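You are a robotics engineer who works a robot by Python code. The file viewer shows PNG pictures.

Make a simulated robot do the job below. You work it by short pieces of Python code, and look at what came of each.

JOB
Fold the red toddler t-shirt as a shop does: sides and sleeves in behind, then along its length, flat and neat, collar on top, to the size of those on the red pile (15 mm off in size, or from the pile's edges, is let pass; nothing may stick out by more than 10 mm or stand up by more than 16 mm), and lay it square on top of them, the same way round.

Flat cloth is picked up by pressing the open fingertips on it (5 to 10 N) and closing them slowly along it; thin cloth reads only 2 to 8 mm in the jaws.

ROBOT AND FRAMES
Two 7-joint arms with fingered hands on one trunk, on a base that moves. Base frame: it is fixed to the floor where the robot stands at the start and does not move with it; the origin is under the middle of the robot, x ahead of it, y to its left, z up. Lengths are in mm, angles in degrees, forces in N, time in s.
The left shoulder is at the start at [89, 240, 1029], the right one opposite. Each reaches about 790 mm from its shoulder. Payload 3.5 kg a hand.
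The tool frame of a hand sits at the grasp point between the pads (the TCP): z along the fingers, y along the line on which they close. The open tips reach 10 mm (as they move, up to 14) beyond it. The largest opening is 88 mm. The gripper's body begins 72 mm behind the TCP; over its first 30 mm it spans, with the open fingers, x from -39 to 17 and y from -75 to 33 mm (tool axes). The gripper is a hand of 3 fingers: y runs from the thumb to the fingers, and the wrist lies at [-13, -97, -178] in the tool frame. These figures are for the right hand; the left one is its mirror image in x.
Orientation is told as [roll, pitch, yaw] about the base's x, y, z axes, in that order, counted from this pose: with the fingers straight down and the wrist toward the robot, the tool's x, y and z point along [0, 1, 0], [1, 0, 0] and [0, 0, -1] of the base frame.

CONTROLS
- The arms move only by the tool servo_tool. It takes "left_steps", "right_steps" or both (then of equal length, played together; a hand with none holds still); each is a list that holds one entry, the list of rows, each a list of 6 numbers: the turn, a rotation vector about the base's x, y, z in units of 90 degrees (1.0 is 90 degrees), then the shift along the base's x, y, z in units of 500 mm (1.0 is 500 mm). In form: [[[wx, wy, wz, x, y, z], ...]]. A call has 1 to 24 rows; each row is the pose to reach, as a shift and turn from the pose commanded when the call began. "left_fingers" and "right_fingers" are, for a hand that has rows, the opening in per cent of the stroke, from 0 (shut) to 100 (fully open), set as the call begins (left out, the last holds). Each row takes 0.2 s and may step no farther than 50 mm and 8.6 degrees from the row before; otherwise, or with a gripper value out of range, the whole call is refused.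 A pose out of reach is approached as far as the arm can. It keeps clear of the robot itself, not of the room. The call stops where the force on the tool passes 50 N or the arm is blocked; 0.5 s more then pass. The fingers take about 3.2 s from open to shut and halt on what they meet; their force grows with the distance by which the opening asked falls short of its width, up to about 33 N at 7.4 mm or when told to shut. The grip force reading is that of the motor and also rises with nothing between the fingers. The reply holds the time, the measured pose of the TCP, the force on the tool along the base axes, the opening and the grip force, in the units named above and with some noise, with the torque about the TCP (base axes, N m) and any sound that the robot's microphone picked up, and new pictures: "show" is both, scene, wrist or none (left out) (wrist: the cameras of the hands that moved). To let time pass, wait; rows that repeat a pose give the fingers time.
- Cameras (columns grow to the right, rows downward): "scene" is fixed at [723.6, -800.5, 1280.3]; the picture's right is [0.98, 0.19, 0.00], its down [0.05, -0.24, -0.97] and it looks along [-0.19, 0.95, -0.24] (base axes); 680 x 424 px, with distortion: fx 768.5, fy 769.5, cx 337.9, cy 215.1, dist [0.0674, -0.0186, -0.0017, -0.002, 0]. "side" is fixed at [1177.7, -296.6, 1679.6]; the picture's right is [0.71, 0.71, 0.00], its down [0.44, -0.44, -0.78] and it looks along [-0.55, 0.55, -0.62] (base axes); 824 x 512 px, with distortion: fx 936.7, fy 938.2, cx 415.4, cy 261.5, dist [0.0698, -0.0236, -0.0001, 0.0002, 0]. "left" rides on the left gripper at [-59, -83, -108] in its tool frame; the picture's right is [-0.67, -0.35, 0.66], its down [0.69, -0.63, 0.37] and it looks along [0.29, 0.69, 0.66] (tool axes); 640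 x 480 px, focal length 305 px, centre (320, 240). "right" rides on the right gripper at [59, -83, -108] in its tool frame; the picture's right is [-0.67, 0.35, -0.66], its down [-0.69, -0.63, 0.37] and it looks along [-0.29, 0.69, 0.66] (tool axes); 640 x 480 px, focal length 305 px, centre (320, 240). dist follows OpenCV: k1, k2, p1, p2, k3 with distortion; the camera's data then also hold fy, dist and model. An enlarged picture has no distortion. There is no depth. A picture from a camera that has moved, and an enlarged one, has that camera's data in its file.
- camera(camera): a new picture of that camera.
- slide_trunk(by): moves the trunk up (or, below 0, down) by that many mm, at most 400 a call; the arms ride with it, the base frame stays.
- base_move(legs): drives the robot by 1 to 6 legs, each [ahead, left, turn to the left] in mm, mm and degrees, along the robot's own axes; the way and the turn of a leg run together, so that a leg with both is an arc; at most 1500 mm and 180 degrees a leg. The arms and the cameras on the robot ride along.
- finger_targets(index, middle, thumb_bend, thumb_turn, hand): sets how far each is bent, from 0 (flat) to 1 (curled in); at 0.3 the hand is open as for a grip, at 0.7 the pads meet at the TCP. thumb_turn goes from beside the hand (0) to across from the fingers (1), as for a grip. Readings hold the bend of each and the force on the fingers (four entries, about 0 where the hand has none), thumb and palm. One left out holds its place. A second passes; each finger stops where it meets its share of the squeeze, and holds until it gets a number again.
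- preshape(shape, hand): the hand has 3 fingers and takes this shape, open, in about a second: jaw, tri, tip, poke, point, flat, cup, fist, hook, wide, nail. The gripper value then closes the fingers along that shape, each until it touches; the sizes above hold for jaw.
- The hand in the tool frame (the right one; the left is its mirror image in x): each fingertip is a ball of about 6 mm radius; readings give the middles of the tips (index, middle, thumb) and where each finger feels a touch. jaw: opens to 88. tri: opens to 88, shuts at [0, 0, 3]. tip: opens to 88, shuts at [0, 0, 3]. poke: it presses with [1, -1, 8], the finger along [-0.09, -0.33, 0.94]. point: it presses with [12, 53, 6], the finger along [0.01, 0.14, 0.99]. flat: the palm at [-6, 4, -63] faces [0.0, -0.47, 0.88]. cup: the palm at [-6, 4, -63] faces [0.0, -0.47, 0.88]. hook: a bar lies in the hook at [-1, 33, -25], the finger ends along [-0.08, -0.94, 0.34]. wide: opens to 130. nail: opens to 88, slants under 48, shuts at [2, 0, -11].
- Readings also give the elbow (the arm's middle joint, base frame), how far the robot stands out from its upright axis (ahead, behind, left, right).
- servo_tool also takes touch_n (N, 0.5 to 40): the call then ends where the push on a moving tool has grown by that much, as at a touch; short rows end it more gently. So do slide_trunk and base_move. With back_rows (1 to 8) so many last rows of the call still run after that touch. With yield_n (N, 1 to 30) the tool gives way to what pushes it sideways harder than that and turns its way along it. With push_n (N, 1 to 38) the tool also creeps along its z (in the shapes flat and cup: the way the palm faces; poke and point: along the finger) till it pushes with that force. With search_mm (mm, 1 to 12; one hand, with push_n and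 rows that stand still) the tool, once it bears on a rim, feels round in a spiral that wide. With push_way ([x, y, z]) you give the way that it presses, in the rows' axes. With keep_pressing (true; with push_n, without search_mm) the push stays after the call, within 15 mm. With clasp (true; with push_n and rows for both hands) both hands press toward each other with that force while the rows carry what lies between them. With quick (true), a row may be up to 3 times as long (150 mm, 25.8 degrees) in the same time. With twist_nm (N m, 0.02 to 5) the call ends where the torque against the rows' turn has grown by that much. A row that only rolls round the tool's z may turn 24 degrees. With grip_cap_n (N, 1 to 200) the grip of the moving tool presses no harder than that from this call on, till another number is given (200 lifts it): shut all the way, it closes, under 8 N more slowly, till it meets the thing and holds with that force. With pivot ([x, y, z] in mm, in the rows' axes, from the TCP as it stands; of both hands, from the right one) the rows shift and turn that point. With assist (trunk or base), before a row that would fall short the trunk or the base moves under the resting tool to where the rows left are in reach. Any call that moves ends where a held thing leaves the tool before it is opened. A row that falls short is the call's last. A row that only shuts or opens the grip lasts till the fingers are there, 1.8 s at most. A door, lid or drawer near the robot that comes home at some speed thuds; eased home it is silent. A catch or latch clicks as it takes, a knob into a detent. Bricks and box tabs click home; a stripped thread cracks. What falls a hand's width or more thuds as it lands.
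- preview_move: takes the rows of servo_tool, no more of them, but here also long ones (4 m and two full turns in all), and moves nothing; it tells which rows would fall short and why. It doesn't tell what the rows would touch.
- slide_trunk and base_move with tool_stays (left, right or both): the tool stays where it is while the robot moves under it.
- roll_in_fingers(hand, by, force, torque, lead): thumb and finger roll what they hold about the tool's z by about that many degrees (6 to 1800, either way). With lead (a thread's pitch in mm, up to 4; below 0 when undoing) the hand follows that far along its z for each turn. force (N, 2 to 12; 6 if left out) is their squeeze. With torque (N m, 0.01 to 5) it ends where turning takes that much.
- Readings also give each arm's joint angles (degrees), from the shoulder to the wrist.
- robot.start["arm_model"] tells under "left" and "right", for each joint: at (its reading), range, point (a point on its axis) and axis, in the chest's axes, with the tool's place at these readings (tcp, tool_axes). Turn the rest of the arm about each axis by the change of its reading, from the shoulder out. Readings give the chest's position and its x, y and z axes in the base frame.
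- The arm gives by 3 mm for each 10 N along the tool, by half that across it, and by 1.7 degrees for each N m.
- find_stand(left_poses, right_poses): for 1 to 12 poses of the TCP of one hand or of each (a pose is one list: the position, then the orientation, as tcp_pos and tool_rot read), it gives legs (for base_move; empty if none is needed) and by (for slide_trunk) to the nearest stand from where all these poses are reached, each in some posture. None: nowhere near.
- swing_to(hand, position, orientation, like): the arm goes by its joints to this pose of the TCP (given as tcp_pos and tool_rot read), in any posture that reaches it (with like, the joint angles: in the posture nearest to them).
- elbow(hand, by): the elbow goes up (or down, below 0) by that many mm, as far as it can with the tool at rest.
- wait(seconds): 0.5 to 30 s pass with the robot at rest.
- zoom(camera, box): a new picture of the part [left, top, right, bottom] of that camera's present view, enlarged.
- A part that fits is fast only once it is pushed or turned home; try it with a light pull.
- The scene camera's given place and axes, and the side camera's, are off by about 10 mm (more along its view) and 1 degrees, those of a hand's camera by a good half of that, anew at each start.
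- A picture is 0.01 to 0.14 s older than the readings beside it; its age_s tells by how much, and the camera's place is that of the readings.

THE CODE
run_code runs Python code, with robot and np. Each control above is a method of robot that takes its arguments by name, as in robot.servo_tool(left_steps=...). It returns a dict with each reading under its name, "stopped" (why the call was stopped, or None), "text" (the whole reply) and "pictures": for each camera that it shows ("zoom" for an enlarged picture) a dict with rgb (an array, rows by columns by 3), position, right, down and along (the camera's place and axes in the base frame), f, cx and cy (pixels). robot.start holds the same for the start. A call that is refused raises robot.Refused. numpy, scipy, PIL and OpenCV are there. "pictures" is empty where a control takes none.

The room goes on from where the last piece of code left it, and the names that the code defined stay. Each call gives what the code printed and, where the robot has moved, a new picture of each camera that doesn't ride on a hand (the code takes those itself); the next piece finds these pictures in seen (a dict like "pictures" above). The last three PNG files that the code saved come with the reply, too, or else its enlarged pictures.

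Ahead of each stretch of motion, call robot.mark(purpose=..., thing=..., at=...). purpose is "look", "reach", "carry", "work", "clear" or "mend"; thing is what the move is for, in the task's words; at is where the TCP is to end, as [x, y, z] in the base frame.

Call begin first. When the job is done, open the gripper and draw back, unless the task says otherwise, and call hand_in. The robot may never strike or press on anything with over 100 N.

Request:
begin()

```text
The code runs in /workdir/runs/start0.
t: 0.0
left_tcp_pos: [379.8, 412.2, 1064.6]
left_tool_rot: [-0.2, 0.0, -0.1]
left_contact_force: [0.0, 0.0, 0.0]
left_ft_torque: [0.0, 0.0, 0.0]
left_width: 87.7
left_gripper_force: 0.1
left_shape: jaw
left_bend: [0.3, 0.3, 0.3, 0.97]
left_finger forces: [0.0, 0.0, 0.0, 0.1, 0.1, 0.0]
left_fingertips: [[-4.7, 48.5, 1.8], [9.2, 49.9, 3.2], [-0.3, -49.2, 0.7]]
left_joint angles: [-18.6, 91.2, 79.7, 120.5, 137.3, -115.7, 68.2]
left_elbow: [86.0, 540.0, 1067.0]
right_tcp_pos: [404.4, -0.0, 1046.8]
right_tool_rot: [0.0, 0.3, -0.1]
right_contact_force: [0.0, 0.0, 0.0]
right_ft_torque: [0.0, 0.0, 0.0]
right_width: 87.7
right_gripper_force: 0.1
right_shape: jaw
right_bend: [0.3, 0.3, 0.3, 0.97]
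right_finger forces: [0.0, 0.0, 0.0, 0.0, 0.0, 0.0]
right_fingertips: [[5.3, 49.0, 1.5], [-8.9, 50.0, 3.5], [0.6, -50.8, 0.5]]
right_joint angles: [142.0, 49.8, -77.0, 122.2, -121.6, 110.7, -112.1]
right_elbow: [340.0, -299.0, 1246.0]
trunk travel left (down, up): [-123.0, 332.0]
robot x, y, heading: [-1.3, 1.0, 0.2]
stands out: [470.0, 240.0, 610.0, 350.0]
chest position: [59.4, 1.5, 1035.9]
chest axes: [[0.9576, -0.0004, -0.2881], [0.0, 1.0, -0.0015], [0.2881, 0.0014, 0.9576]]
at 0 s; pictures: scene, side
```

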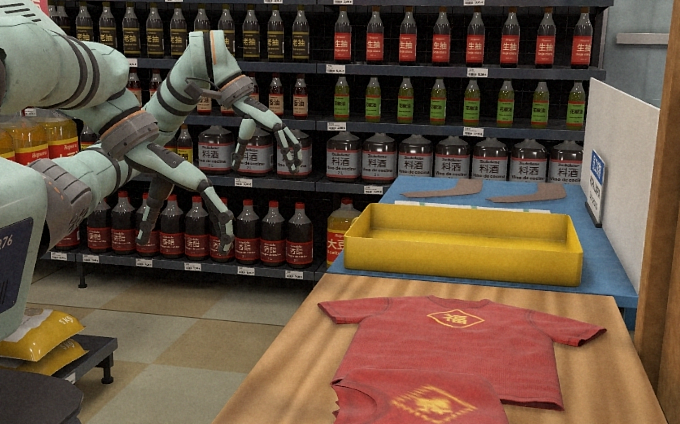

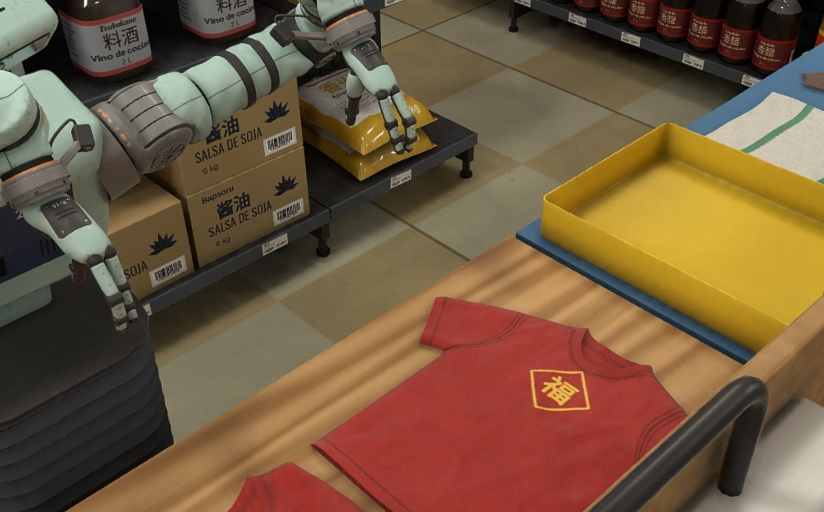

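```python
import numpy as np, cv2, json
from PIL import Image
print(robot.start.keys())
for k,v in robot.start['pictures'].items():
    print(k,{kk:(vv if kk!='rgb' else vv.shape) for kk,vv in v.items()})
P={}
for c in ['left','right','scene','side']:
    r=robot.camera(camera=c)
    P[c]=r['pictures'][c]
    print(c,{kk:(vv if kk!='rgb' else vv.shape) for kk,vv in P[c].items()})
Image.fromarray(P['left']['rgb']).save('left0.png')
Image.fromarray(P['right']['rgb']).save('right0.png')
print(robot.start['arm_model'])
```

```text
dict_keys(['stopped', 'text', 't', 'left_tcp_pos', 'left_tool_rot', 'left_contact_force', 'left_ft_torque', 'left_width', 'left_gripper_force', 'left_shape', 'left_bend', 'left_finger forces', 'left_fingertips', 'left_joint angles', 'left_elbow', 'right_tcp_pos', 'right_tool_rot', 'right_contact_force', 'right_ft_torque', 'right_width', 'right_gripper_force', 'right_shape', 'right_bend', 'right_finger forces', 'right_fingertips', 'right_joint angles', 'right_elbow', 'trunk travel left (down, up)', 'robot x, y, heading', 'stands out', 'chest position', 'chest axes', 'pictures', 'arm_model'])
scene {'position': array([ 723.6, -800.5, 1280.3]), 'right': array([0.9812, 0.193 , 0.    ]), 'down': array([ 0.0464, -0.2359, -0.9707]), 'along': array([-0.1873,  0.9524, -0.2404]), 'f': 768.5, 'cx': 337.9, 'cy': 215.1, 'fy': 769.5, 'dist': array([ 0.0674, -0.0186, -0.0017, -0.002 ,  0.    ]), 'model': 'radial', 'age_s': 0.047, 'rgb': (424, 680, 3)}
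right {'position': array([ 321.4,   59.2, 1156.2]), 'right': array([ 0.3506, -0.6705,  0.6539]), 'down': array([-0.6324, -0.6845, -0.3627]), 'along': array([ 0.6908, -0.2864, -0.664 ]), 'f': 305.0, 'cx': 320.0, 'cy': 240.0, 'age_s': 0.025, 'rgb': (480, 640, 3)}
left {'position': array([ 296.2,  354. , 1171.9]), 'right': array([-0.3497, -0.6711, -0.6538]), 'down': array([-0.6291,  0.6852, -0.367 ]), 'along': array([ 0.6943,  0.2829, -0.6619]), 'f': 305.0, 'cx': 320.0, 'cy': 240.0, 'age_s': 0.035, 'rgb': (480, 640, 3)}
side {'position': array([1177.7, -296.6, 1679.6]), 'right': array([0.7071, 0.7071, 0.    ]), 'down': array([ 0.4401, -0.4401, -0.7827]), 'along': array([-0.5535,  0.5534, -0.6224]), 'f': 936.7, 'cx': 415.4, 'cy': 261.5, 'fy': 938.2, 'dist': array([ 0.0698, -0.0236, -0.0001,  0.0002,  0.    ]), 'model': 'radial', 'age_s': 0.031, 'rgb': (512, 824, 3)}
left {'position': array([ 296.2,  354. , 1171.9]), 'right': array([-0.3497, -0.6711, -0.6538]), 'down': array([-0.6291,  0.6852, -0.367 ]), 'along': array([ 0.6943,  0.2829, -0.6619]), 'f': 305.0, 'cx': 320.0, 'cy': 240.0, 'age_s': 0.035, 'rgb': (480, 640, 3)}
right {'position': array([ 321.4,   59.2, 1156.2]), 'right': array([ 0.3506, -0.6705,  0.6539]), 'down': array([-0.6324, -0.6845, -0.3627]), 'along': array([ 0.6908, -0.2864, -0.664 ]), 'f': 305.0, 'cx': 320.0, 'cy': 240.0, 'age_s': 0.025, 'rgb': (480, 640, 3)}
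scene {'position': array([ 723.6, -800.5, 1280.3]), 'right': array([0.9812, 0.193 , 0.    ]), 'down': array([ 0.0464, -0.2359, -0.9707]), 'along': array([-0.1873,  0.9524, -0.2404]), 'f': 768.5, 'cx': 337.9, 'cy': 215.1, 'fy': 769.5, 'dist': array([ 0.0674, -0.0186, -0.0017, -0.002 ,  0.    ]), 'model': 'radial', 'age_s': 0.047, 'rgb': (424, 680, 3)}
side {'position': array([1177.7, -296.6, 1679.6]), 'right': array([0.7071, 0.7071, 0.    ]), 'down': array([ 0.4401, -0.4401, -0.7827]), 'along': array([-0.5535,  0.5534, -0.6224]), 'f': 936.7, 'cx': 415.4, 'cy': 261.5, 'fy': 938.2, 'dist': array([ 0.0698, -0.0236, -0.0001,  0.0002,  0.    ]), 'model': 'radial', 'age_s': 0.031, 'rgb': (512, 824, 3)}
{'left': {'at': [-18.64, 91.18, 79.7, 120.45, 137.29, -115.68, 68.25], 'range': [[-66.0, 170.0], [-23.0, 147.0], [-147.0, 147.0], [2.0, 144.0], [-164.0, 164.0], [-164.0, 164.0], [-172.0, 172.0]], 'point': [[36.4, 171.5, 0.7], [30.0, 238.6, 1.8], [22.0, 328.5, 5.0], [16.8, 538.6, 38.0], [62.6, 518.2, 119.8], [149.9, 421.8, 264.3], [194.3, 421.8, 231.9]], 'axis': [[0.0013, -0.9549, -0.2969], [0.9485, 0.0953, -0.3022], [0.0887, -0.9954, -0.0356], [0.8788, 0.095, -0.4677], [-0.4492, 0.4958, -0.7433], [-0.8785, -0.3195, -0.3552], [-0.8079, 0.0008, 0.5893]], 'slides': [False, False, False, False, False, False, False], 'tcp': [294.3, 409.0, 122.3], 'tool_axes': [[0.0014, 1.0, 0.0005], [0.9569, -0.0015, 0.2905], [0.2905, 0.0001, -0.9569]]}, 'right': {'at': [142.0, 49.83, -77.01, 122.24, -121.61, 110.71, -112.06], 'range': [[-66.0, 170.0], [-23.0, 147.0], [-147.0, 147.0], [2.0, 144.0], [-164.0, 164.0], [-164.0, 164.0], [-172.0, 172.0]], 'point': [[36.5, -174.5, 0.2], [48.7, -231.4, 34.2], [95.3, -260.4, 106.0], [208.3, -300.5, 281.8], [209.2, -204.9, 289.0], [179.6, -16.0, 253.9], [223.9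, -16.0, 221.3]], 'axis': [[-0.0005, -0.9558, 0.2942], [0.7899, -0.1808, -0.586], [0.5161, -0.3202, 0.7945], [-0.8442, -0.0329, 0.5351], [-0.1525, 0.9716, -0.1809], [-0.0722, 0.3281, -0.9419], [0.8055, 0.0006, -0.5926]], 'slides': [False, False, False, False, False, False, False], 'tcp': [323.4, -3.1, 111.3], 'tool_axes': [[0.0013, 1.0, 0.0029], [0.958, -0.0021, 0.2867], [0.2867, 0.0024, -0.958]]}}
at 0 s; pictures: left0.png, right0.png
```

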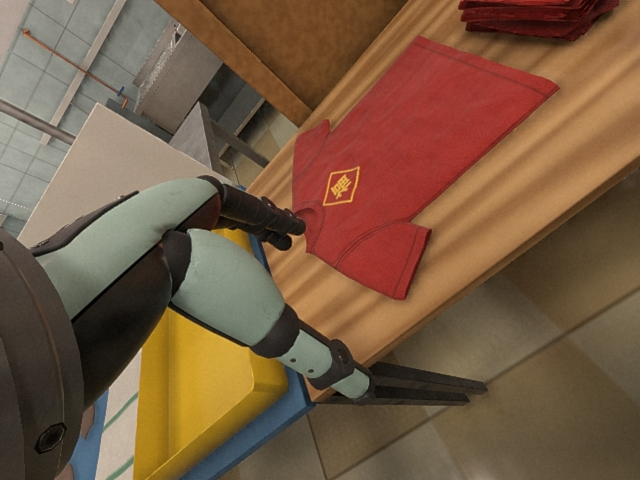

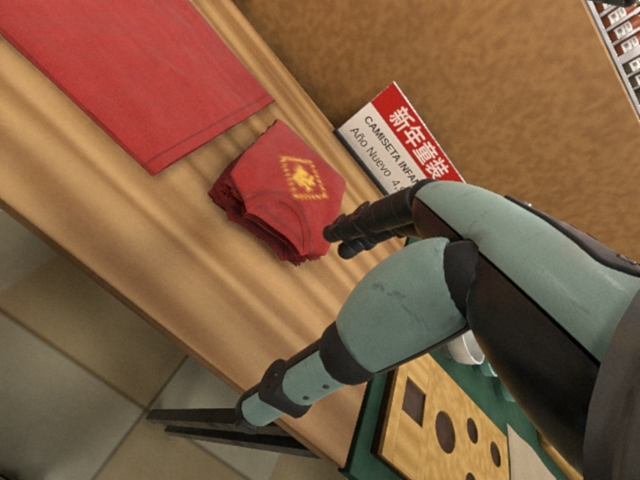

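```python
def zoom(c,box,name):
    r=robot.zoom(camera=c,box=box)
    p=r['pictures']['zoom']
    Image.fromarray(p['rgb']).save(name)
    print(name,{kk:(vv if kk!='rgb' else vv.shape) for kk,vv in p.items()})
    return p
Z1=zoom('right',[180,90,380,290],'z1.png')
Z2=zoom('scene',[290,270,660,424],'z2.png')
Z3=zoom('left',[270,0,640,310],'z3.png')
```

```text
z1.png {'position': array([ 321.4,   59.2, 1156.2]), 'right': array([ 0.3506, -0.6705,  0.6539]), 'down': array([-0.6324, -0.6845, -0.3627]), 'along': array([ 0.6908, -0.2864, -0.664 ]), 'f': 732.1, 'cx': 416.0, 'cy': 360.0, 'age_s': 0.025, 'rgb': (480, 640, 3)}
z2.png {'position': array([ 723.6, -800.5, 1280.3]), 'right': array([0.9812, 0.193 , 0.    ]), 'down': array([ 0.0464, -0.2359, -0.9707]), 'along': array([-0.1873,  0.9524, -0.2404]), 'f': 1423.0, 'cx': 88.5, 'cy': 26.8, 'age_s': 0.047, 'rgb': (423, 680, 3)}
z3.png {'position': array([ 296.2,  354. , 1171.9]), 'right': array([-0.3497, -0.6711, -0.6538]), 'down': array([-0.6291,  0.6852, -0.367 ]), 'along': array([ 0.6943,  0.2829, -0.6619]), 'f': 472.3, 'cx': 144.5, 'cy': 371.6, 'age_s': 0.035, 'rgb': (480, 640, 3)}
at 0 s; pictures: z1.png, z2.png, z3.png
```

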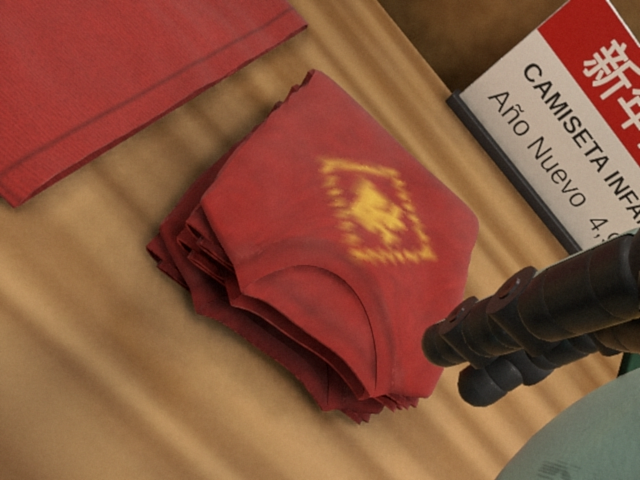

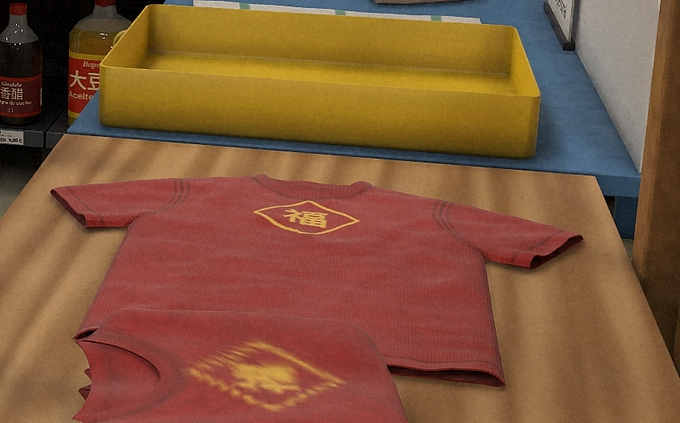

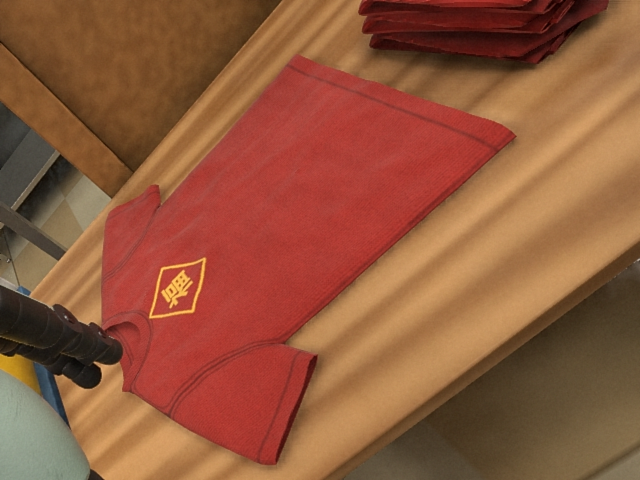

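```python
def ray(p,uv):
    u,v=uv
    fx=p['f']; fy=p.get('fy',fx)
    if 'dist' in p:
        K=np.array([[fx,0,p['cx']],[0,fy,p['cy']],[0,0,1]])
        x,y=cv2.undistortPoints(np.array([[[u,v]]],float),K,np.array(p['dist']))[0,0]
    else:
        x=(u-p['cx'])/fx;y=(v-p['cy'])/fy
    d=p['right']*x+p['down']*y+p['along']
    return np.array(p['position'],float),d/np.linalg.norm(d)
def proj(p,X):
    X=np.asarray(X,float); d=X-p['position']
    z=d@p['along']; x=d@p['right']/z; y=d@p['down']/z
    if 'dist' in p:
        k1,k2,p1,p2,k3=p['dist']; r2=x*x+y*y
        s=1+k1*r2+k2*r2*r2+k3*r2**3
        x,y=x*s+2*p1*x*y+p2*(r2+2*x*x), y*s+p1*(r2+2*y*y)+2*p2*x*y
    u=p['f']*x+p['cx']; v=p.get('fy',p['f'])*y+p['cy']
    u=np.where(z>0,u,-1e4)
    return np.stack([u,v],-1)
def tri(obs):
    A=np.zeros((3,3));b=np.zeros(3);R=[]
    for p,uv in obs:
        o,d=ray(p,uv);M=np.eye(3)-np.outer(d,d);A+=M;b+=M@o;R.append((o,M))
    X=np.linalg.solve(A,b)
    return X.round(1),[round(float(np.linalg.norm(M@(X-o))),1) for o,M in R]
def onz(p,uv,z):
    o,d=ray(p,uv);return o+d*(z-o[2])/d[2]
S,D,L,R=P['scene'],P['side'],P['left'],P['right']
print('hem near',tri([(D,(313,445)),(Z3,(516,136)),(Z1,(15,207))]))
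print('hem far',tri([(Z2,(505,384)),(Z3,(298,54)),(Z1,(308,26))]))
print('slv near top',tri([(Z2,(51,190)),(Z3,(276,464)),(D,(437,297))]))
print('slv near bot',tri([(Z2,(85,227)),(Z3,(317,355)),(D,(420,343))]))
print('slv far bot',tri([(Z2,(531,267)),(Z3,(158,185))]))
print('logo bot',tri([(Z2,(314,234)),(Z3,(206,258)),(D,(533,407))]))
print('logo l',tri([(Z2,(254,212)),(Z3,(194,311)),(D,(531,370))]))
print('logo r',tri([(Z2,(360,221)),(Z3,(162,268)),(D,(590,409))]))
print('logo t',tri([(Z2,(308,200)),(Z3,(149,318)),(D,(583,372))]))
print('table corner',tri([(Z2,(63,134)),(D,(511,237)),(L,(313,400))]))
print('pile collar',tri([(Z2,(75,339)),(Z1,(241,293)),(D,(246,478))]))
```

```text
hem near (array([561.3, 142.1, 805.9]), [2.7, 4.8, 5.4])
hem far (array([841.5, 130.6, 818.6]), [14.6, 12.0, 3.6])
slv near top (array([467.8, 441.7, 809.4]), [24.2, 14.3, 12.9])
slv near bot (array([517.8, 357.1, 810.4]), [24.7, 15.3, 13.1])
slv far bot (array([878.7, 345. , 819.5]), [16.2, 16.2])
logo bot (array([708.1, 369. , 817.4]), [16.9, 11.9, 8.5])
logo l (array([659.5, 416.9, 815.9]), [23.6, 14.5, 13.6])
logo r (array([753.4, 415.9, 816. ]), [23.7, 14.4, 14.1])
logo t (array([706.9, 463.6, 814.4]), [25.0, 15.4, 14.6])
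table corner (array([441.8, 634.3, 802.1]), [28.0, 14.4, 17.2])
pile collar (array([566.4,  36.7, 856.3]), [16.4, 6.5, 13.6])
at 0 s; pictures: none, as the robot has not moved
```

```python
from PIL import ImageDraw
def ortho(p,z,xr=(400,1000),yr=(-250,700),s=1.0,grid=50):
    # image: up = +x, left = +y
    xs=np.arange(xr[1],xr[0],-1/s); ys=np.arange(yr[1],yr[0],-1/s)
    X,Y=np.meshgrid(xs,ys,indexing='ij')
    uv=proj(p,np.stack([X,Y,np.full_like(X,z)],-1)).astype(np.float32)
    im=cv2.remap(p['rgb'],uv[...,0],uv[...,1],cv2.INTER_CUBIC)
    I=Image.fromarray(im)
    if grid:
        d=ImageDraw.Draw(I,'RGBA')
        for x in range(int(np.ceil(xr[0]/grid)*grid),int(xr[1]),grid):
            r=(xr[1]-x)*s; d.line([(0,r),(I.width,r)],fill=(255,255,255,70)); d.text((2,r-10),str(x),fill=(255,255,255,255))
        for y in range(int(np.ceil(yr[0]/grid)*grid),int(yr[1]),grid):
            c=(yr[1]-y)*s; d.line([(c,0),(c,I.height)],fill=(255,255,255,70)); d.text((c+2,2),str(y),fill=(255,255,255,255))
    return I
ortho(L,810).save('o1.png');ortho(R,810).save('o2.png');ortho(D,810).save('o3.png')
```

```text
at 0 s; pictures: o1.png, o2.png, o3.png
```

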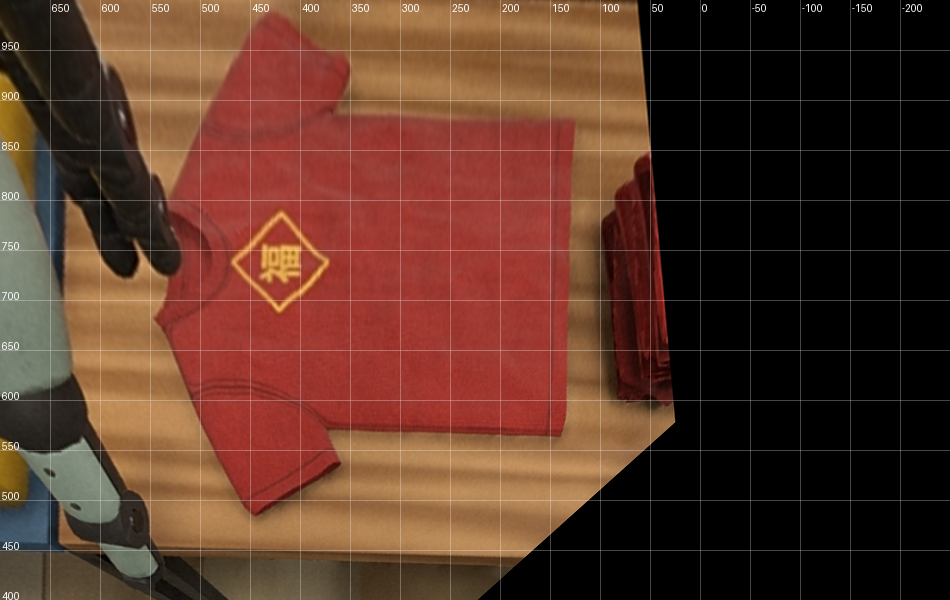

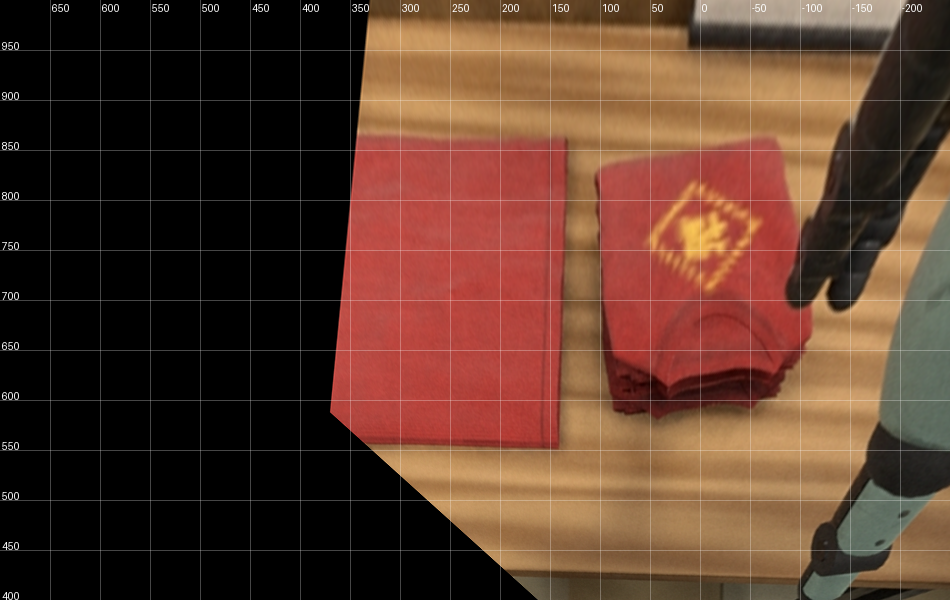

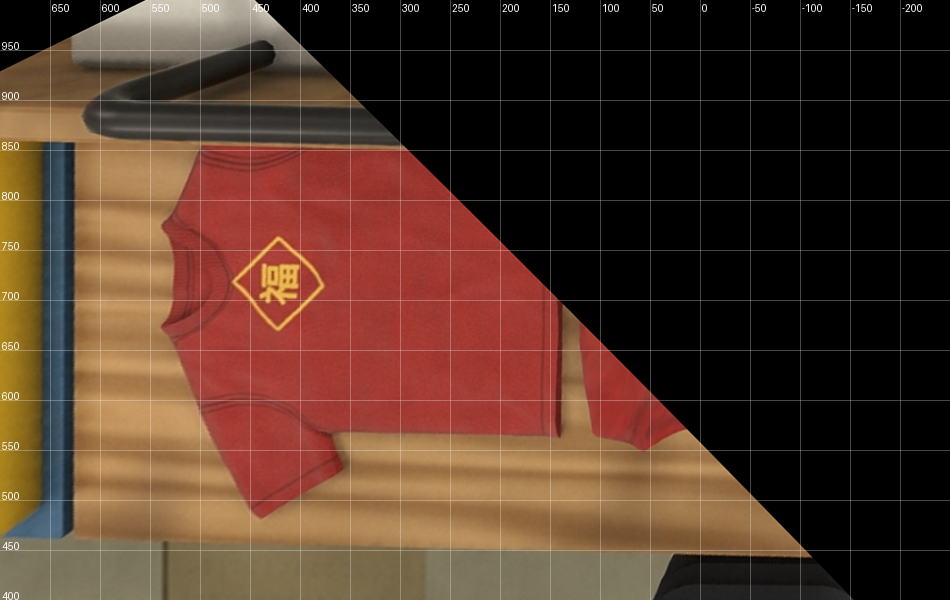

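```python
import time
from scipy.spatial.transform import Rotation as Rot
R0=np.array([[0,1,0],[1,0,0],[0,0,-1]],float).T
def Rm(rpy): return Rot.from_euler('xyz',rpy,degrees=True).as_matrix()@R0
st=robot.start
def tips(st,h):
    return np.array(st[h+'_tcp_pos'])+np.array(st[h+'_fingertips'])@Rm(st[h+'_tool_rot']).T
def zoomq(c,box):
    return robot.zoom(camera=c,box=box)['pictures']['zoom']
def draw(p,pts,col=(0,255,0),r=3,I=None):
    I=I or Image.fromarray(p['rgb']); d=ImageDraw.Draw(I)
    for u,v in proj(p,np.atleast_2d(pts)):
        d.ellipse([u-r,v-r,u+r,v+r],outline=col)
    return I
T=np.vstack([tips(st,'left'),tips(st,'right')]);print(T.round(1))
ZA=zoomq('scene',[120,130,320,260]);draw(ZA,T).save('a.png')
ZB=zoomq('side',[310,70,470,170]);draw(ZB,T).save('b.png')
ZC=zoomq('side',[30,245,190,345]);draw(ZC,T).save('c.png')
print(proj(L,T[:3]),proj(R,T[3:]))
print(st['text'])
```

```text
[[ 4.2830e+02  4.0740e+02  1.0628e+03]
 [ 4.2970e+02  4.2130e+02  1.0614e+03]
 [ 3.3060e+02  4.1200e+02  1.0639e+03]
 [ 4.5340e+02  5.2000e+00  1.0450e+03]
 [ 4.5440e+02 -9.0000e+00  1.0430e+03]
 [ 3.5360e+02  7.0000e-01  1.0466e+03]]
[[301.74244415 228.97831049]
 [287.68435887 244.4298012 ]
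 [373.66828356 397.51902534]] [[336.54919898 229.5080311 ]
 [349.99088428 245.93680429]
 [262.248616   402.19462882]]
t: 0.0
left_tcp_pos: [379.8, 412.2, 1064.6]
left_tool_rot: [-0.2, 0.0, -0.1]
left_contact_force: [0.0, 0.0, 0.0]
left_ft_torque: [0.0, 0.0, 0.0]
left_width: 87.7
left_gripper_force: 0.1
left_shape: jaw
left_bend: [0.3, 0.3, 0.3, 0.97]
left_finger forces: [0.0, 0.0, 0.0, 0.1, 0.1, 0.0]
left_fingertips: [[-4.7, 48.5, 1.8], [9.2, 49.9, 3.2], [-0.3, -49.2, 0.7]]
left_joint angles: [-18.6, 91.2, 79.7, 120.5, 137.3, -115.7, 68.2]
left_elbow: [86.0, 540.0, 1067.0]
right_tcp_pos: [404.4, -0.0, 1046.8]
right_tool_rot: [0.0, 0.3, -0.1]
right_contact_force: [0.0, 0.0, 0.0]
right_ft_torque: [0.0, 0.0, 0.0]
right_width: 87.7
right_gripper_force: 0.1
right_shape: jaw
right_bend: [0.3, 0.3, 0.3, 0.97]
right_finger forces: [0.0, 0.0, 0.0, 0.0, 0.0, 0.0]
right_fingertips: [[5.3, 49.0, 1.5], [-8.9, 50.0, 3.5], [0.6, -50.8, 0.5]]
right_joint angles: [142.0, 49.8, -77.0, 122.2, -121.6, 110.7, -112.1]
right_elbow: [340.0, -299.0, 1246.0]
trunk travel left (down, up): [-123.0, 332.0]
robot x, y, heading: [-1.3, 1.0, 0.2]
stands out: [470.0, 240.0, 610.0, 350.0]
chest position: [59.4, 1.5, 1035.9]
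chest axes: [[0.9576, -0.0004, -0.2881], [0.0, 1.0, -0.0015], [0.2881, 0.0014, 0.9576]]
at 0 s; pictures: a.png, b.png, c.png
```

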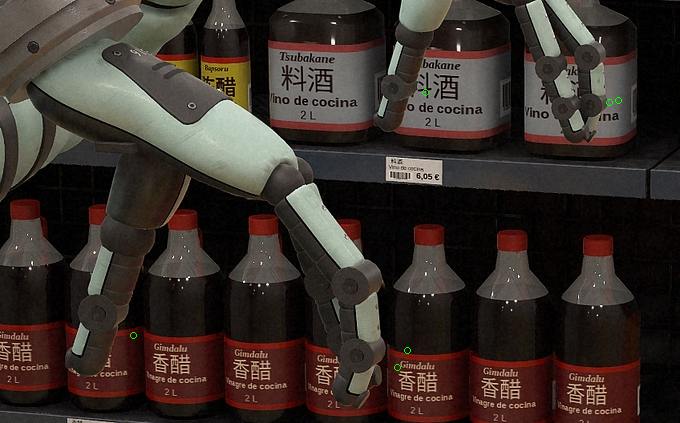

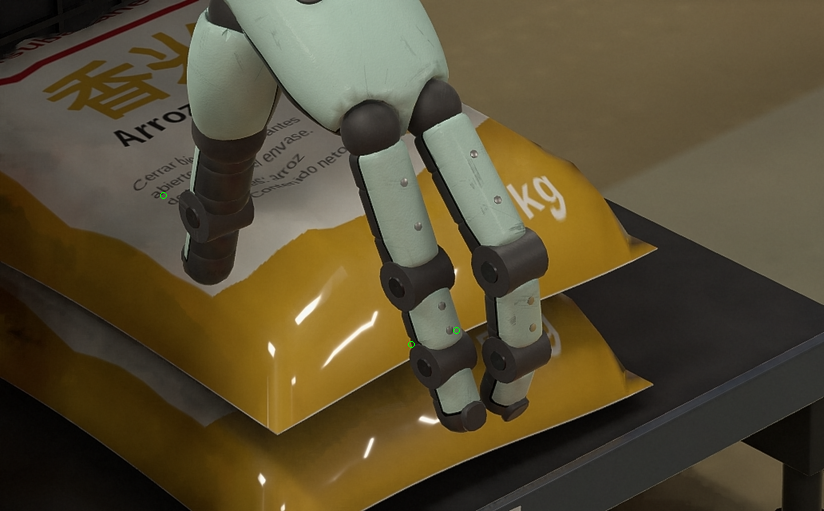

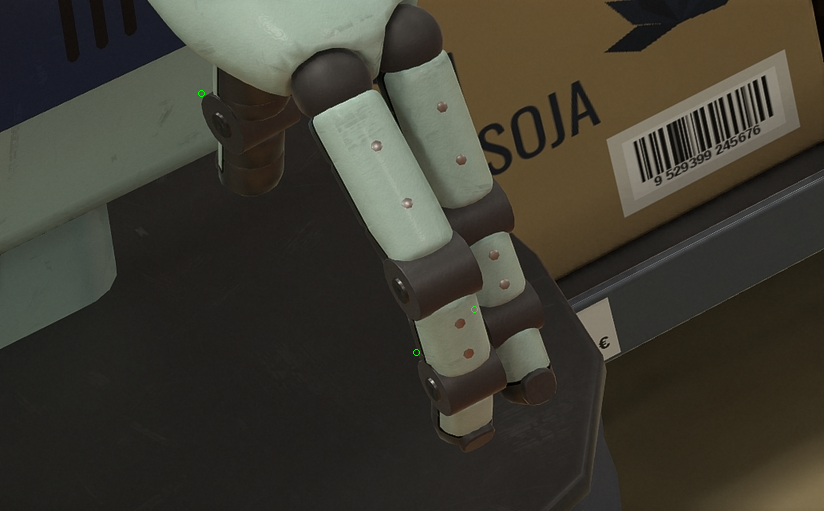

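```python
ZL=zoomq('left',[200,200,480,410]);draw(ZL,T[:3]).save('a.png')
ZR=zoomq('right',[160,215,440,425]);draw(ZR,T[3:]).save('b.png')
ZD=zoomq('side',[290,225,750,511]);Image.fromarray(ZD['rgb']).save('c.png')
```

```text
at 0 s; pictures: a.png, b.png, c.png
```

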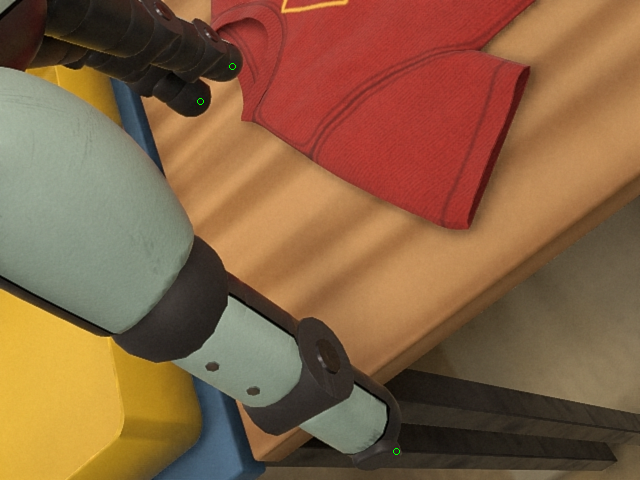

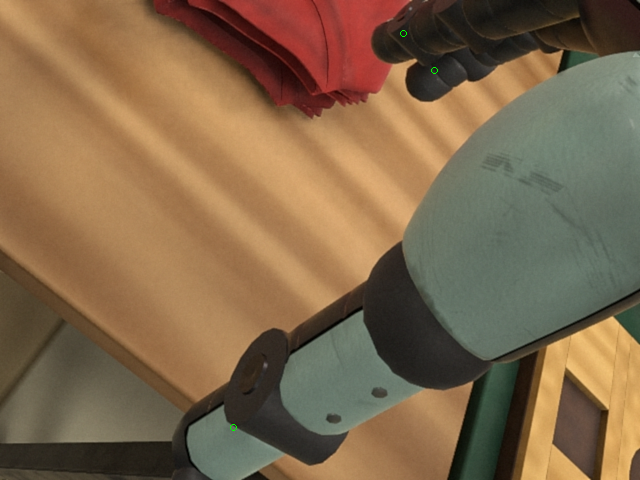

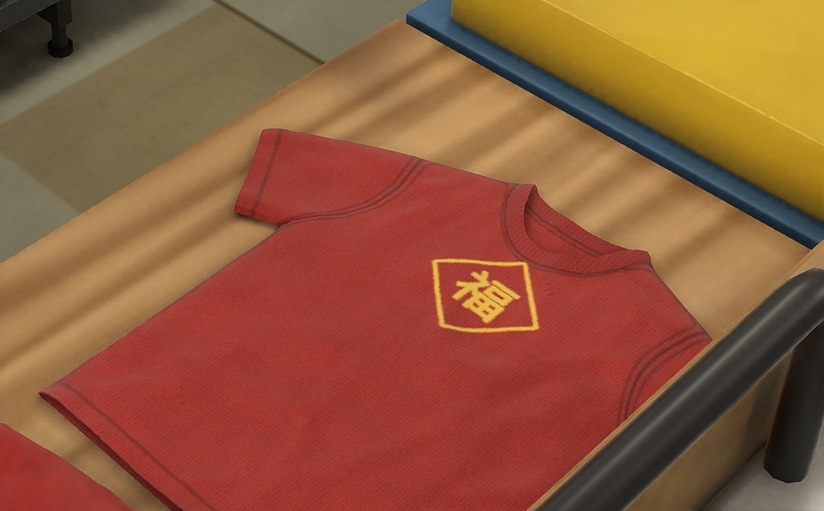

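```python
from scipy.optimize import least_squares
CAMS=['scene','side','left','right']
CORR={c:np.zeros(6) for c in CAMS}
def cor(p,c,v=None):
    v=CORR[c] if v is None else v
    M=np.stack([p['right'],p['down'],p['along']],1)
    U,_,Vt=np.linalg.svd(M);M=U@Vt
    M2=M@Rot.from_rotvec(np.radians(v[:3])).as_matrix()
    q=dict(p);q['position']=np.array(p['position'])+M@v[3:]
    q['right'],q['down'],q['along']=M2.T
    return q
# observations: name -> list of (cam, pic, uv, sigma in px)
OBS={}
def ob(n,c,p,uv,s=1.5): OBS.setdefault(n,[]).append((c,{k:v for k,v in p.items() if k!='rgb'},np.array(uv,float),s))
FIX={'Li':T[0],'Lm':T[1],'Lt':T[2],'Ri':T[3],'Rm':T[4],'Rt':T[5]}
for n,uv in dict(Rt=(80,361),Rm=(350,393),Lt=(387,121),Li=(577,131)).items(): ob(n,'scene',ZA,uv,4)
for n,uv in dict(Lt=(207,263),Li=(460,410),Lm=(504,398)).items(): ob(n,'side',ZB,uv,5)
for n,uv in dict(Rt=(250,168),Rm=(463,424),Ri=(526,380)).items(): ob(n,'side',ZC,uv,6)
for n,uv in dict(Li=(222,62),Lm=(191,97)).items(): ob(n,'left',ZL,uv,4)
for n,uv in dict(Ri=(392,42),Rm=(426,81)).items(): ob(n,'right',ZR,uv,4)
ob('Lt','left',L,(361,387),4); ob('Rt','right',R,(254,409),4)
ob('hemN','side',ZD,(40,394));ob('hemN','left',Z3,(516,136));ob('hemN','right',Z1,(15,207),2)
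ob('hemF','scene',Z2,(505,384),2);ob('hemF','left',Z3,(298,54));ob('hemF','right',Z1,(308,26),2)
ob('sNt','scene',Z2,(51,190));ob('sNt','left',ZL,(468,228),2);ob('sNt','side',ZD,(264,129),2)
ob('sNb','scene',Z2,(85,226),2);ob('sNb','left',ZL,(529,66),2);ob('sNb','side',ZD,(235,212),2)
ob('sFb','scene',Z2,(531,267),2);ob('sFb','left',Z3,(158,185),2)
ob('lb','scene',Z2,(314,234));ob('lb','left',Z3,(205,259));ob('lb','side',ZD,(441,328))
ob('ll','scene',Z2,(255,212));ob('ll','left',Z3,(194,311));ob('ll','side',ZD,(434,261))
ob('lr','scene',Z2,(359,221));ob('lr','left',Z3,(162,268));ob('lr','side',ZD,(537,328))
ob('lt','scene',Z2,(308,200),2);ob('lt','left',Z3,(150,318));ob('lt','side',ZD,(525,264))
ob('nkN','scene',Z2,(262,175),2);ob('nkN','left',ZL,(243,120),2);ob('nkN','side',ZD,(534,184),2)
ob('nkF','scene',Z2,(364,181),2);ob('nkF','side',ZD,(648,251),2)
ob('tc','scene',Z2,(63,134),2);ob('tc','side',ZD,(401,19),3);ob('tc','left',ZL,(256,459),4)
ob('pc','scene',Z2,(75,339),2);ob('pc','right',Z1,(241,293),3);ob('pc','side',D,(246,478),1.5)
PLANE={'hemN':1,'hemF':1,'sNt':2,'sNb':2,'sFb':2,'lb':4,'ll':4,'lr':4,'lt':4,'nkN':3,'nkF':3,'tc':-1}
LINES=[]  # (cam,pic,uv,line id): table front edge (top)
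def solve(zprior=None,verbose=True):
    names=[n for n in OBS if n not in FIX]
    X0=np.array([tri([(cor(p,c),uv) for c,p,uv,s in OBS[n]])[0] for n in names])
    x0=np.concatenate([np.concatenate([CORR[c] for c in CAMS]),[805],X0.ravel()])
    def f(x,show=False):
        C={c:x[6*i:6*i+6] for i,c in enumerate(CAMS)};zt=x[24]
        X=dict(zip(names,x[25:].reshape(-1,3)));X.update(FIX)
        r=[]
        for n in OBS:
            for c,p,uv,s in OBS[n]:
                e=(proj(cor(p,c,C[c]),X[n])-uv)/s;r+=list(e)
                if show and np.abs(e).max()>1.5: print('  res',n,c,(e*s).round(1))
            if n in PLANE: r.append((X[n][2]-zt-PLANE[n])/1.5)
        for c in CAMS:
            sr,sp=(0.8,8) if c in('scene','side') else (0.5,4)
            r+=list(C[c][:3]/sr)+list(C[c][3:]/sp)
        if zprior: r.append((zt-zprior)/0.7)
        return np.array(r)
    s=least_squares(f,x0,loss='soft_l1',x_scale='jac')
    for i,c in enumerate(CAMS): CORR[c]=s.x[6*i:6*i+6]
    X=dict(zip(names,s.x[25:].reshape(-1,3)))
    if verbose:
        f(s.x,True);print('cost',s.cost,'zt',s.x[24])
        for c in CAMS: print(c,CORR[c].round(2))
        for n in names: print(n,X[n].round(1))
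    return s.x[24],X
ZT,XP=solve()
ortho(cor(L,'left'),ZT+3).save('o1.png');ortho(cor(R,'right'),ZT+3).save('o2.png');ortho(cor(S,'scene'),ZT+3,xr=(400,1050)).save('o3.png')
```

```text
res lb scene [-9.1  0.5]
  res nkF scene [ 3.1 -0.5]
cost 22.791714374881323 zt 824.5453389459379
scene [ 0.82  0.66 -0.64  5.47  2.31  3.46]
side [ 0.86 -0.67  0.32  1.5   1.57  4.01]
left [-0.22  0.37 -0.39  2.17  0.19 -8.9 ]
right [ 0.22  0.11  0.23  2.41 -1.93  0.12]
hemN [549.4 139.4 823.6]
hemF [848.9 129.5 825.3]
sNt [467.1 436.1 827. ]
sNb [517.9 353.3 826.9]
sFb [889.8 345.4 826.4]
lb [704.8 366.7 830.3]
ll [658.7 412.9 829.9]
lr [750.3 411.9 829.8]
lt [705.1 458.  828.6]
nkN [656.  533.4 825.5]
nkF [757.9 532.3 826.7]
tc [441.6 625.7 823.1]
pc [568.7  36.4 872.1]
at 0 s; pictures: o1.png, o2.png, o3.png
```

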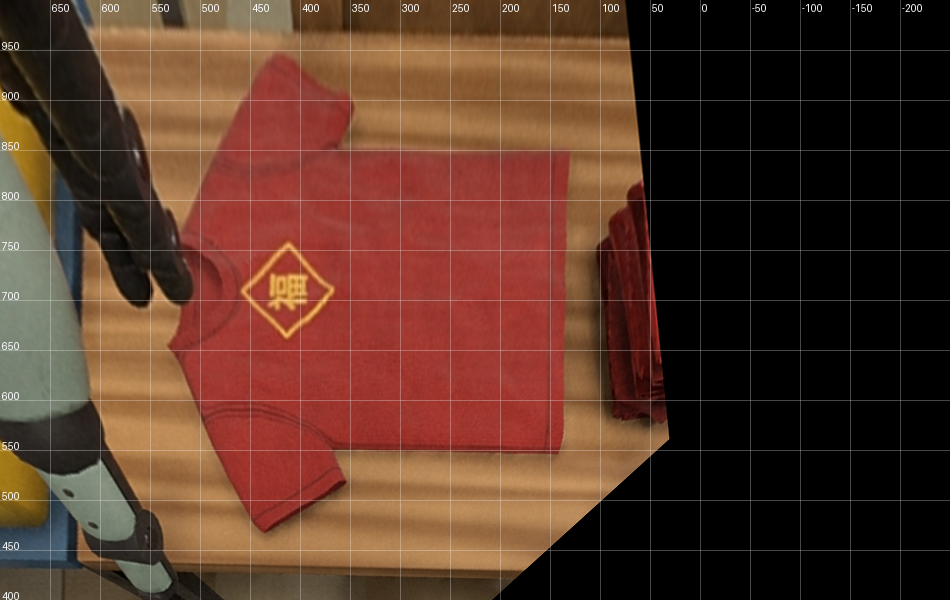

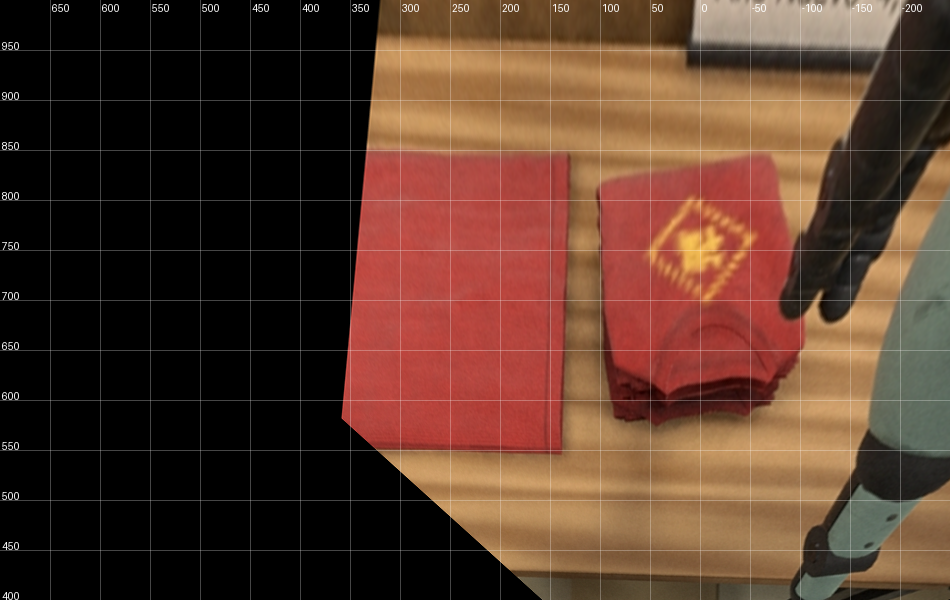

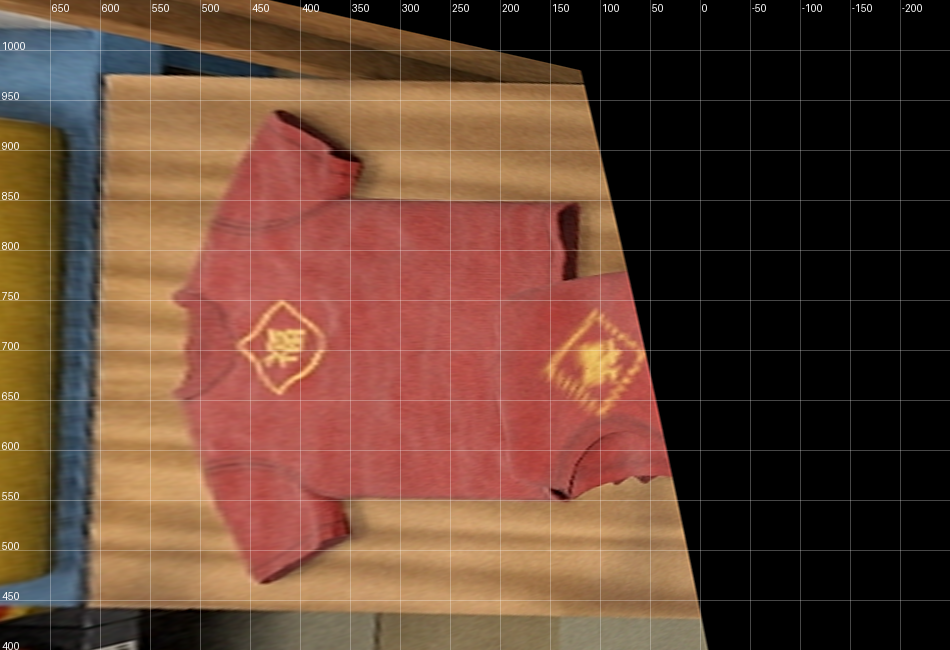

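```python
OBS['lb']=[o for o in OBS['lb'] if o[0]!='scene']
ZT,XP=solve(verbose=False);print(ZT)
cZ1=cor(Z1,'right');cZ2=cor(Z2,'scene')
print('logo pile left',tri([(cZ1,(322,160)),(cZ2,(254,341))]))
print('logo pile far',tri([(cZ1,(397,170)),(cZ2,(346,381))]))
print('logo pile right',tri([(cZ1,(436,259)),(cZ2,(273,409))]))
print('logo pile near',tri([(cZ1,(351,259)),(cZ2,(187,371))]))
print('far left corner',tri([(cZ1,(314,69)),(cZ2,(371,322))]))
print('near left corner',tri([(cZ1,(202,203)),(cZ2,(118,310)),(cor(D,'side'),(291,462))]))
a=ortho(cZ1,875,xr=(520,830),yr=(-140,160),s=2,grid=20);b=ortho(cZ2,875,xr=(520,830),yr=(-140,160),s=2,grid=20)
I=Image.new('RGB',(a.width*2,a.height));I.paste(a,(0,0));I.paste(b,(a.width,0));I.save('o1.png')
ZP=zoomq('left',[440,0,640,110]);Image.fromarray(ZP['rgb']).save('o2.png')
ZQ=zoomq('right',[200,140,340,275]);Image.fromarray(ZQ['rgb']).save('o3.png')
# top of partition in side camera, assuming x=970
for uv in [(590,511),(824,293)]:
    o,d=ray(cor(D,'side'),uv);print('partition top',o+d*(972-o[0])/d[0])
```

```text
824.4594868864611
logo pile left (array([683.1,  53.4, 875.9]), [0.4, 0.4])
logo pile far (array([741.2,  14.7, 872.5]), [0.7, 0.7])
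logo pile right (array([699.8, -40.1, 877.6]), [1.1, 1.1])
logo pile near (array([644.6,   3.5, 874. ]), [1.3, 1.3])
far left corner (array([754.8,  98.7, 871.6]), [4.2, 4.2])
near left corner (array([589.9,  80.8, 875.6]), [0.7, 0.3, 0.8])
partition top [ 972.           63.97104877 1157.6929585 ]
partition top [ 972.          394.64020096 1151.67062922]
at 0 s; pictures: o1.png, o2.png, o3.png
```

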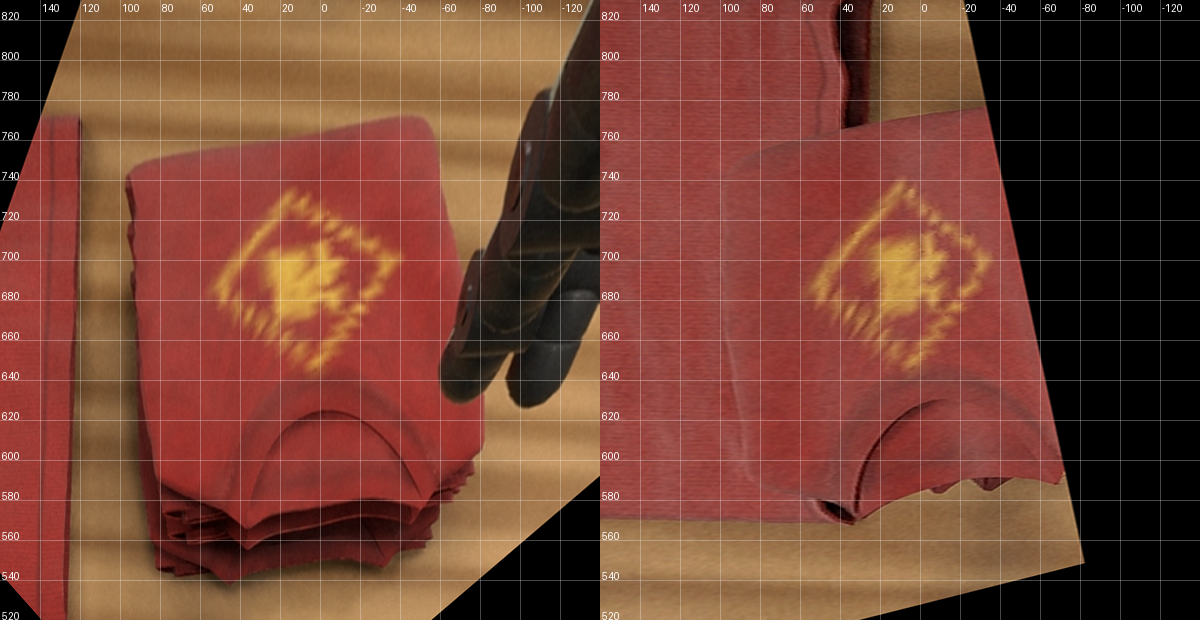

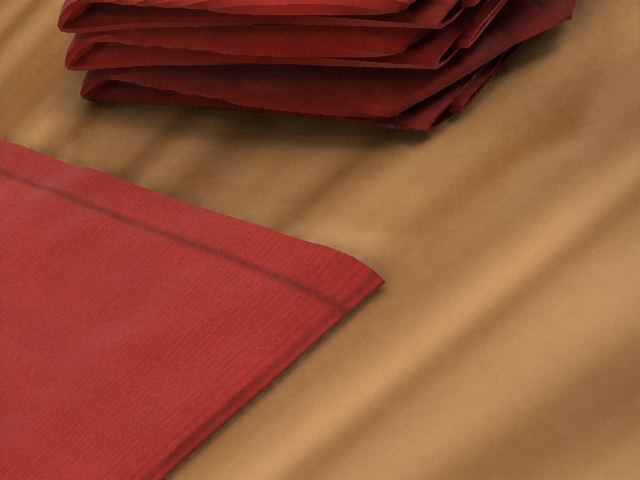

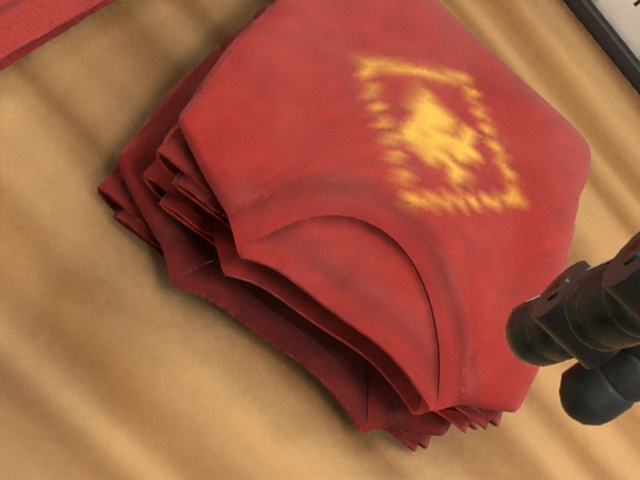

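```python
ST=robot.start
def pose(h,st=None):
    st=st or ST
    return np.array(st[h+'_tcp_pos'],float),np.array(st[h+'_tool_rot'],float)
def E(rpy): return Rot.from_euler('xyz',rpy,degrees=True)
def row(p0,r0,p,r):
    w=(E(r)*E(r0).inv()).as_rotvec(degrees=True)/90
    return [float(a) for a in list(w)+list((np.array(p)-p0)/500)]
def prev(Lp=None,Rp=None,off=(0,0,0)):
    kw={}
    for h,W in (('left',Lp),('right',Rp)):
        if W:
            p0,r0=pose(h)
            kw[h+'_steps']=[[row(p0,r0,np.array(w[:3])-off,w[3:]) for w in W]]
    r=robot.preview_move(**kw);print(r['text']);return r
Lp=[[485,430,832,0,0,0],[480,445,1050,0,0,0],[480,460,1290,0,-20,0],[680,460,1110,0,-10,0],[860,460,950,0,0,0],[660,460,840,0,0,0]]
Rp=[[572,150,832,0,0,0],[520,165,970,0,0,0],[480,180,1205,0,-20,0],[640,180,1040,0,-10,0],[810,180,880,0,0,0],[740,180,840,0,0,0]]
for off in [(60,290,0),(120,290,0)]:
    print(off);prev(Lp,Rp,np.array(off))
print(robot.find_stand(left_poses=Lp,right_poses=Rp)['text'])
```

```text
(60, 290, 0)
left hand would fall short: row 4, 5, 6 (row 4: joint 2 at its end (1 is at the shoulder); short by 56.0 mm and 2.0 degrees; another posture of the arm reaches the last pose; with assist the robot looks for a place from which the rows are in reach)
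left fingertips at the last pose, as now bent (base frame): [[648.0, 164.0, 840.0], [649.0, 178.0, 839.0], [549.0, 169.0, 841.0]]
right fingertips at the last pose, as now bent (base frame): [[728.0, -106.0, 840.0], [729.0, -120.0, 839.0], [629.0, -111.0, 840.0]]
(120, 290, 0)
left hand would fall short: row 1, 2, 5, 6 (row 1: joint 4 at its end (1 is at the shoulder); short by 212.0 mm and 0.0 degrees; another posture of the arm reaches the last pose; with assist the robot looks for a place from which the rows are in reach)
right hand would fall short: row 2, 3, 4 (row 2: joint 1, 3, 4 at its end (1 is at the shoulder); short by 79.0 mm and 0.0 degrees; another posture of the arm reaches the last pose; with assist the robot looks for a place from which the rows are in reach)
left fingertips at the last pose, as now bent (base frame): [[588.0, 164.0, 840.0], [589.0, 178.0, 839.0], [489.0, 169.0, 841.0]]
right fingertips at the last pose, as now bent (base frame): [[668.0, -106.0, 840.0], [669.0, -120.0, 839.0], [569.0, -111.0, 840.0]]
legs: None
by: None
at 0 s; pictures: scene, side
```

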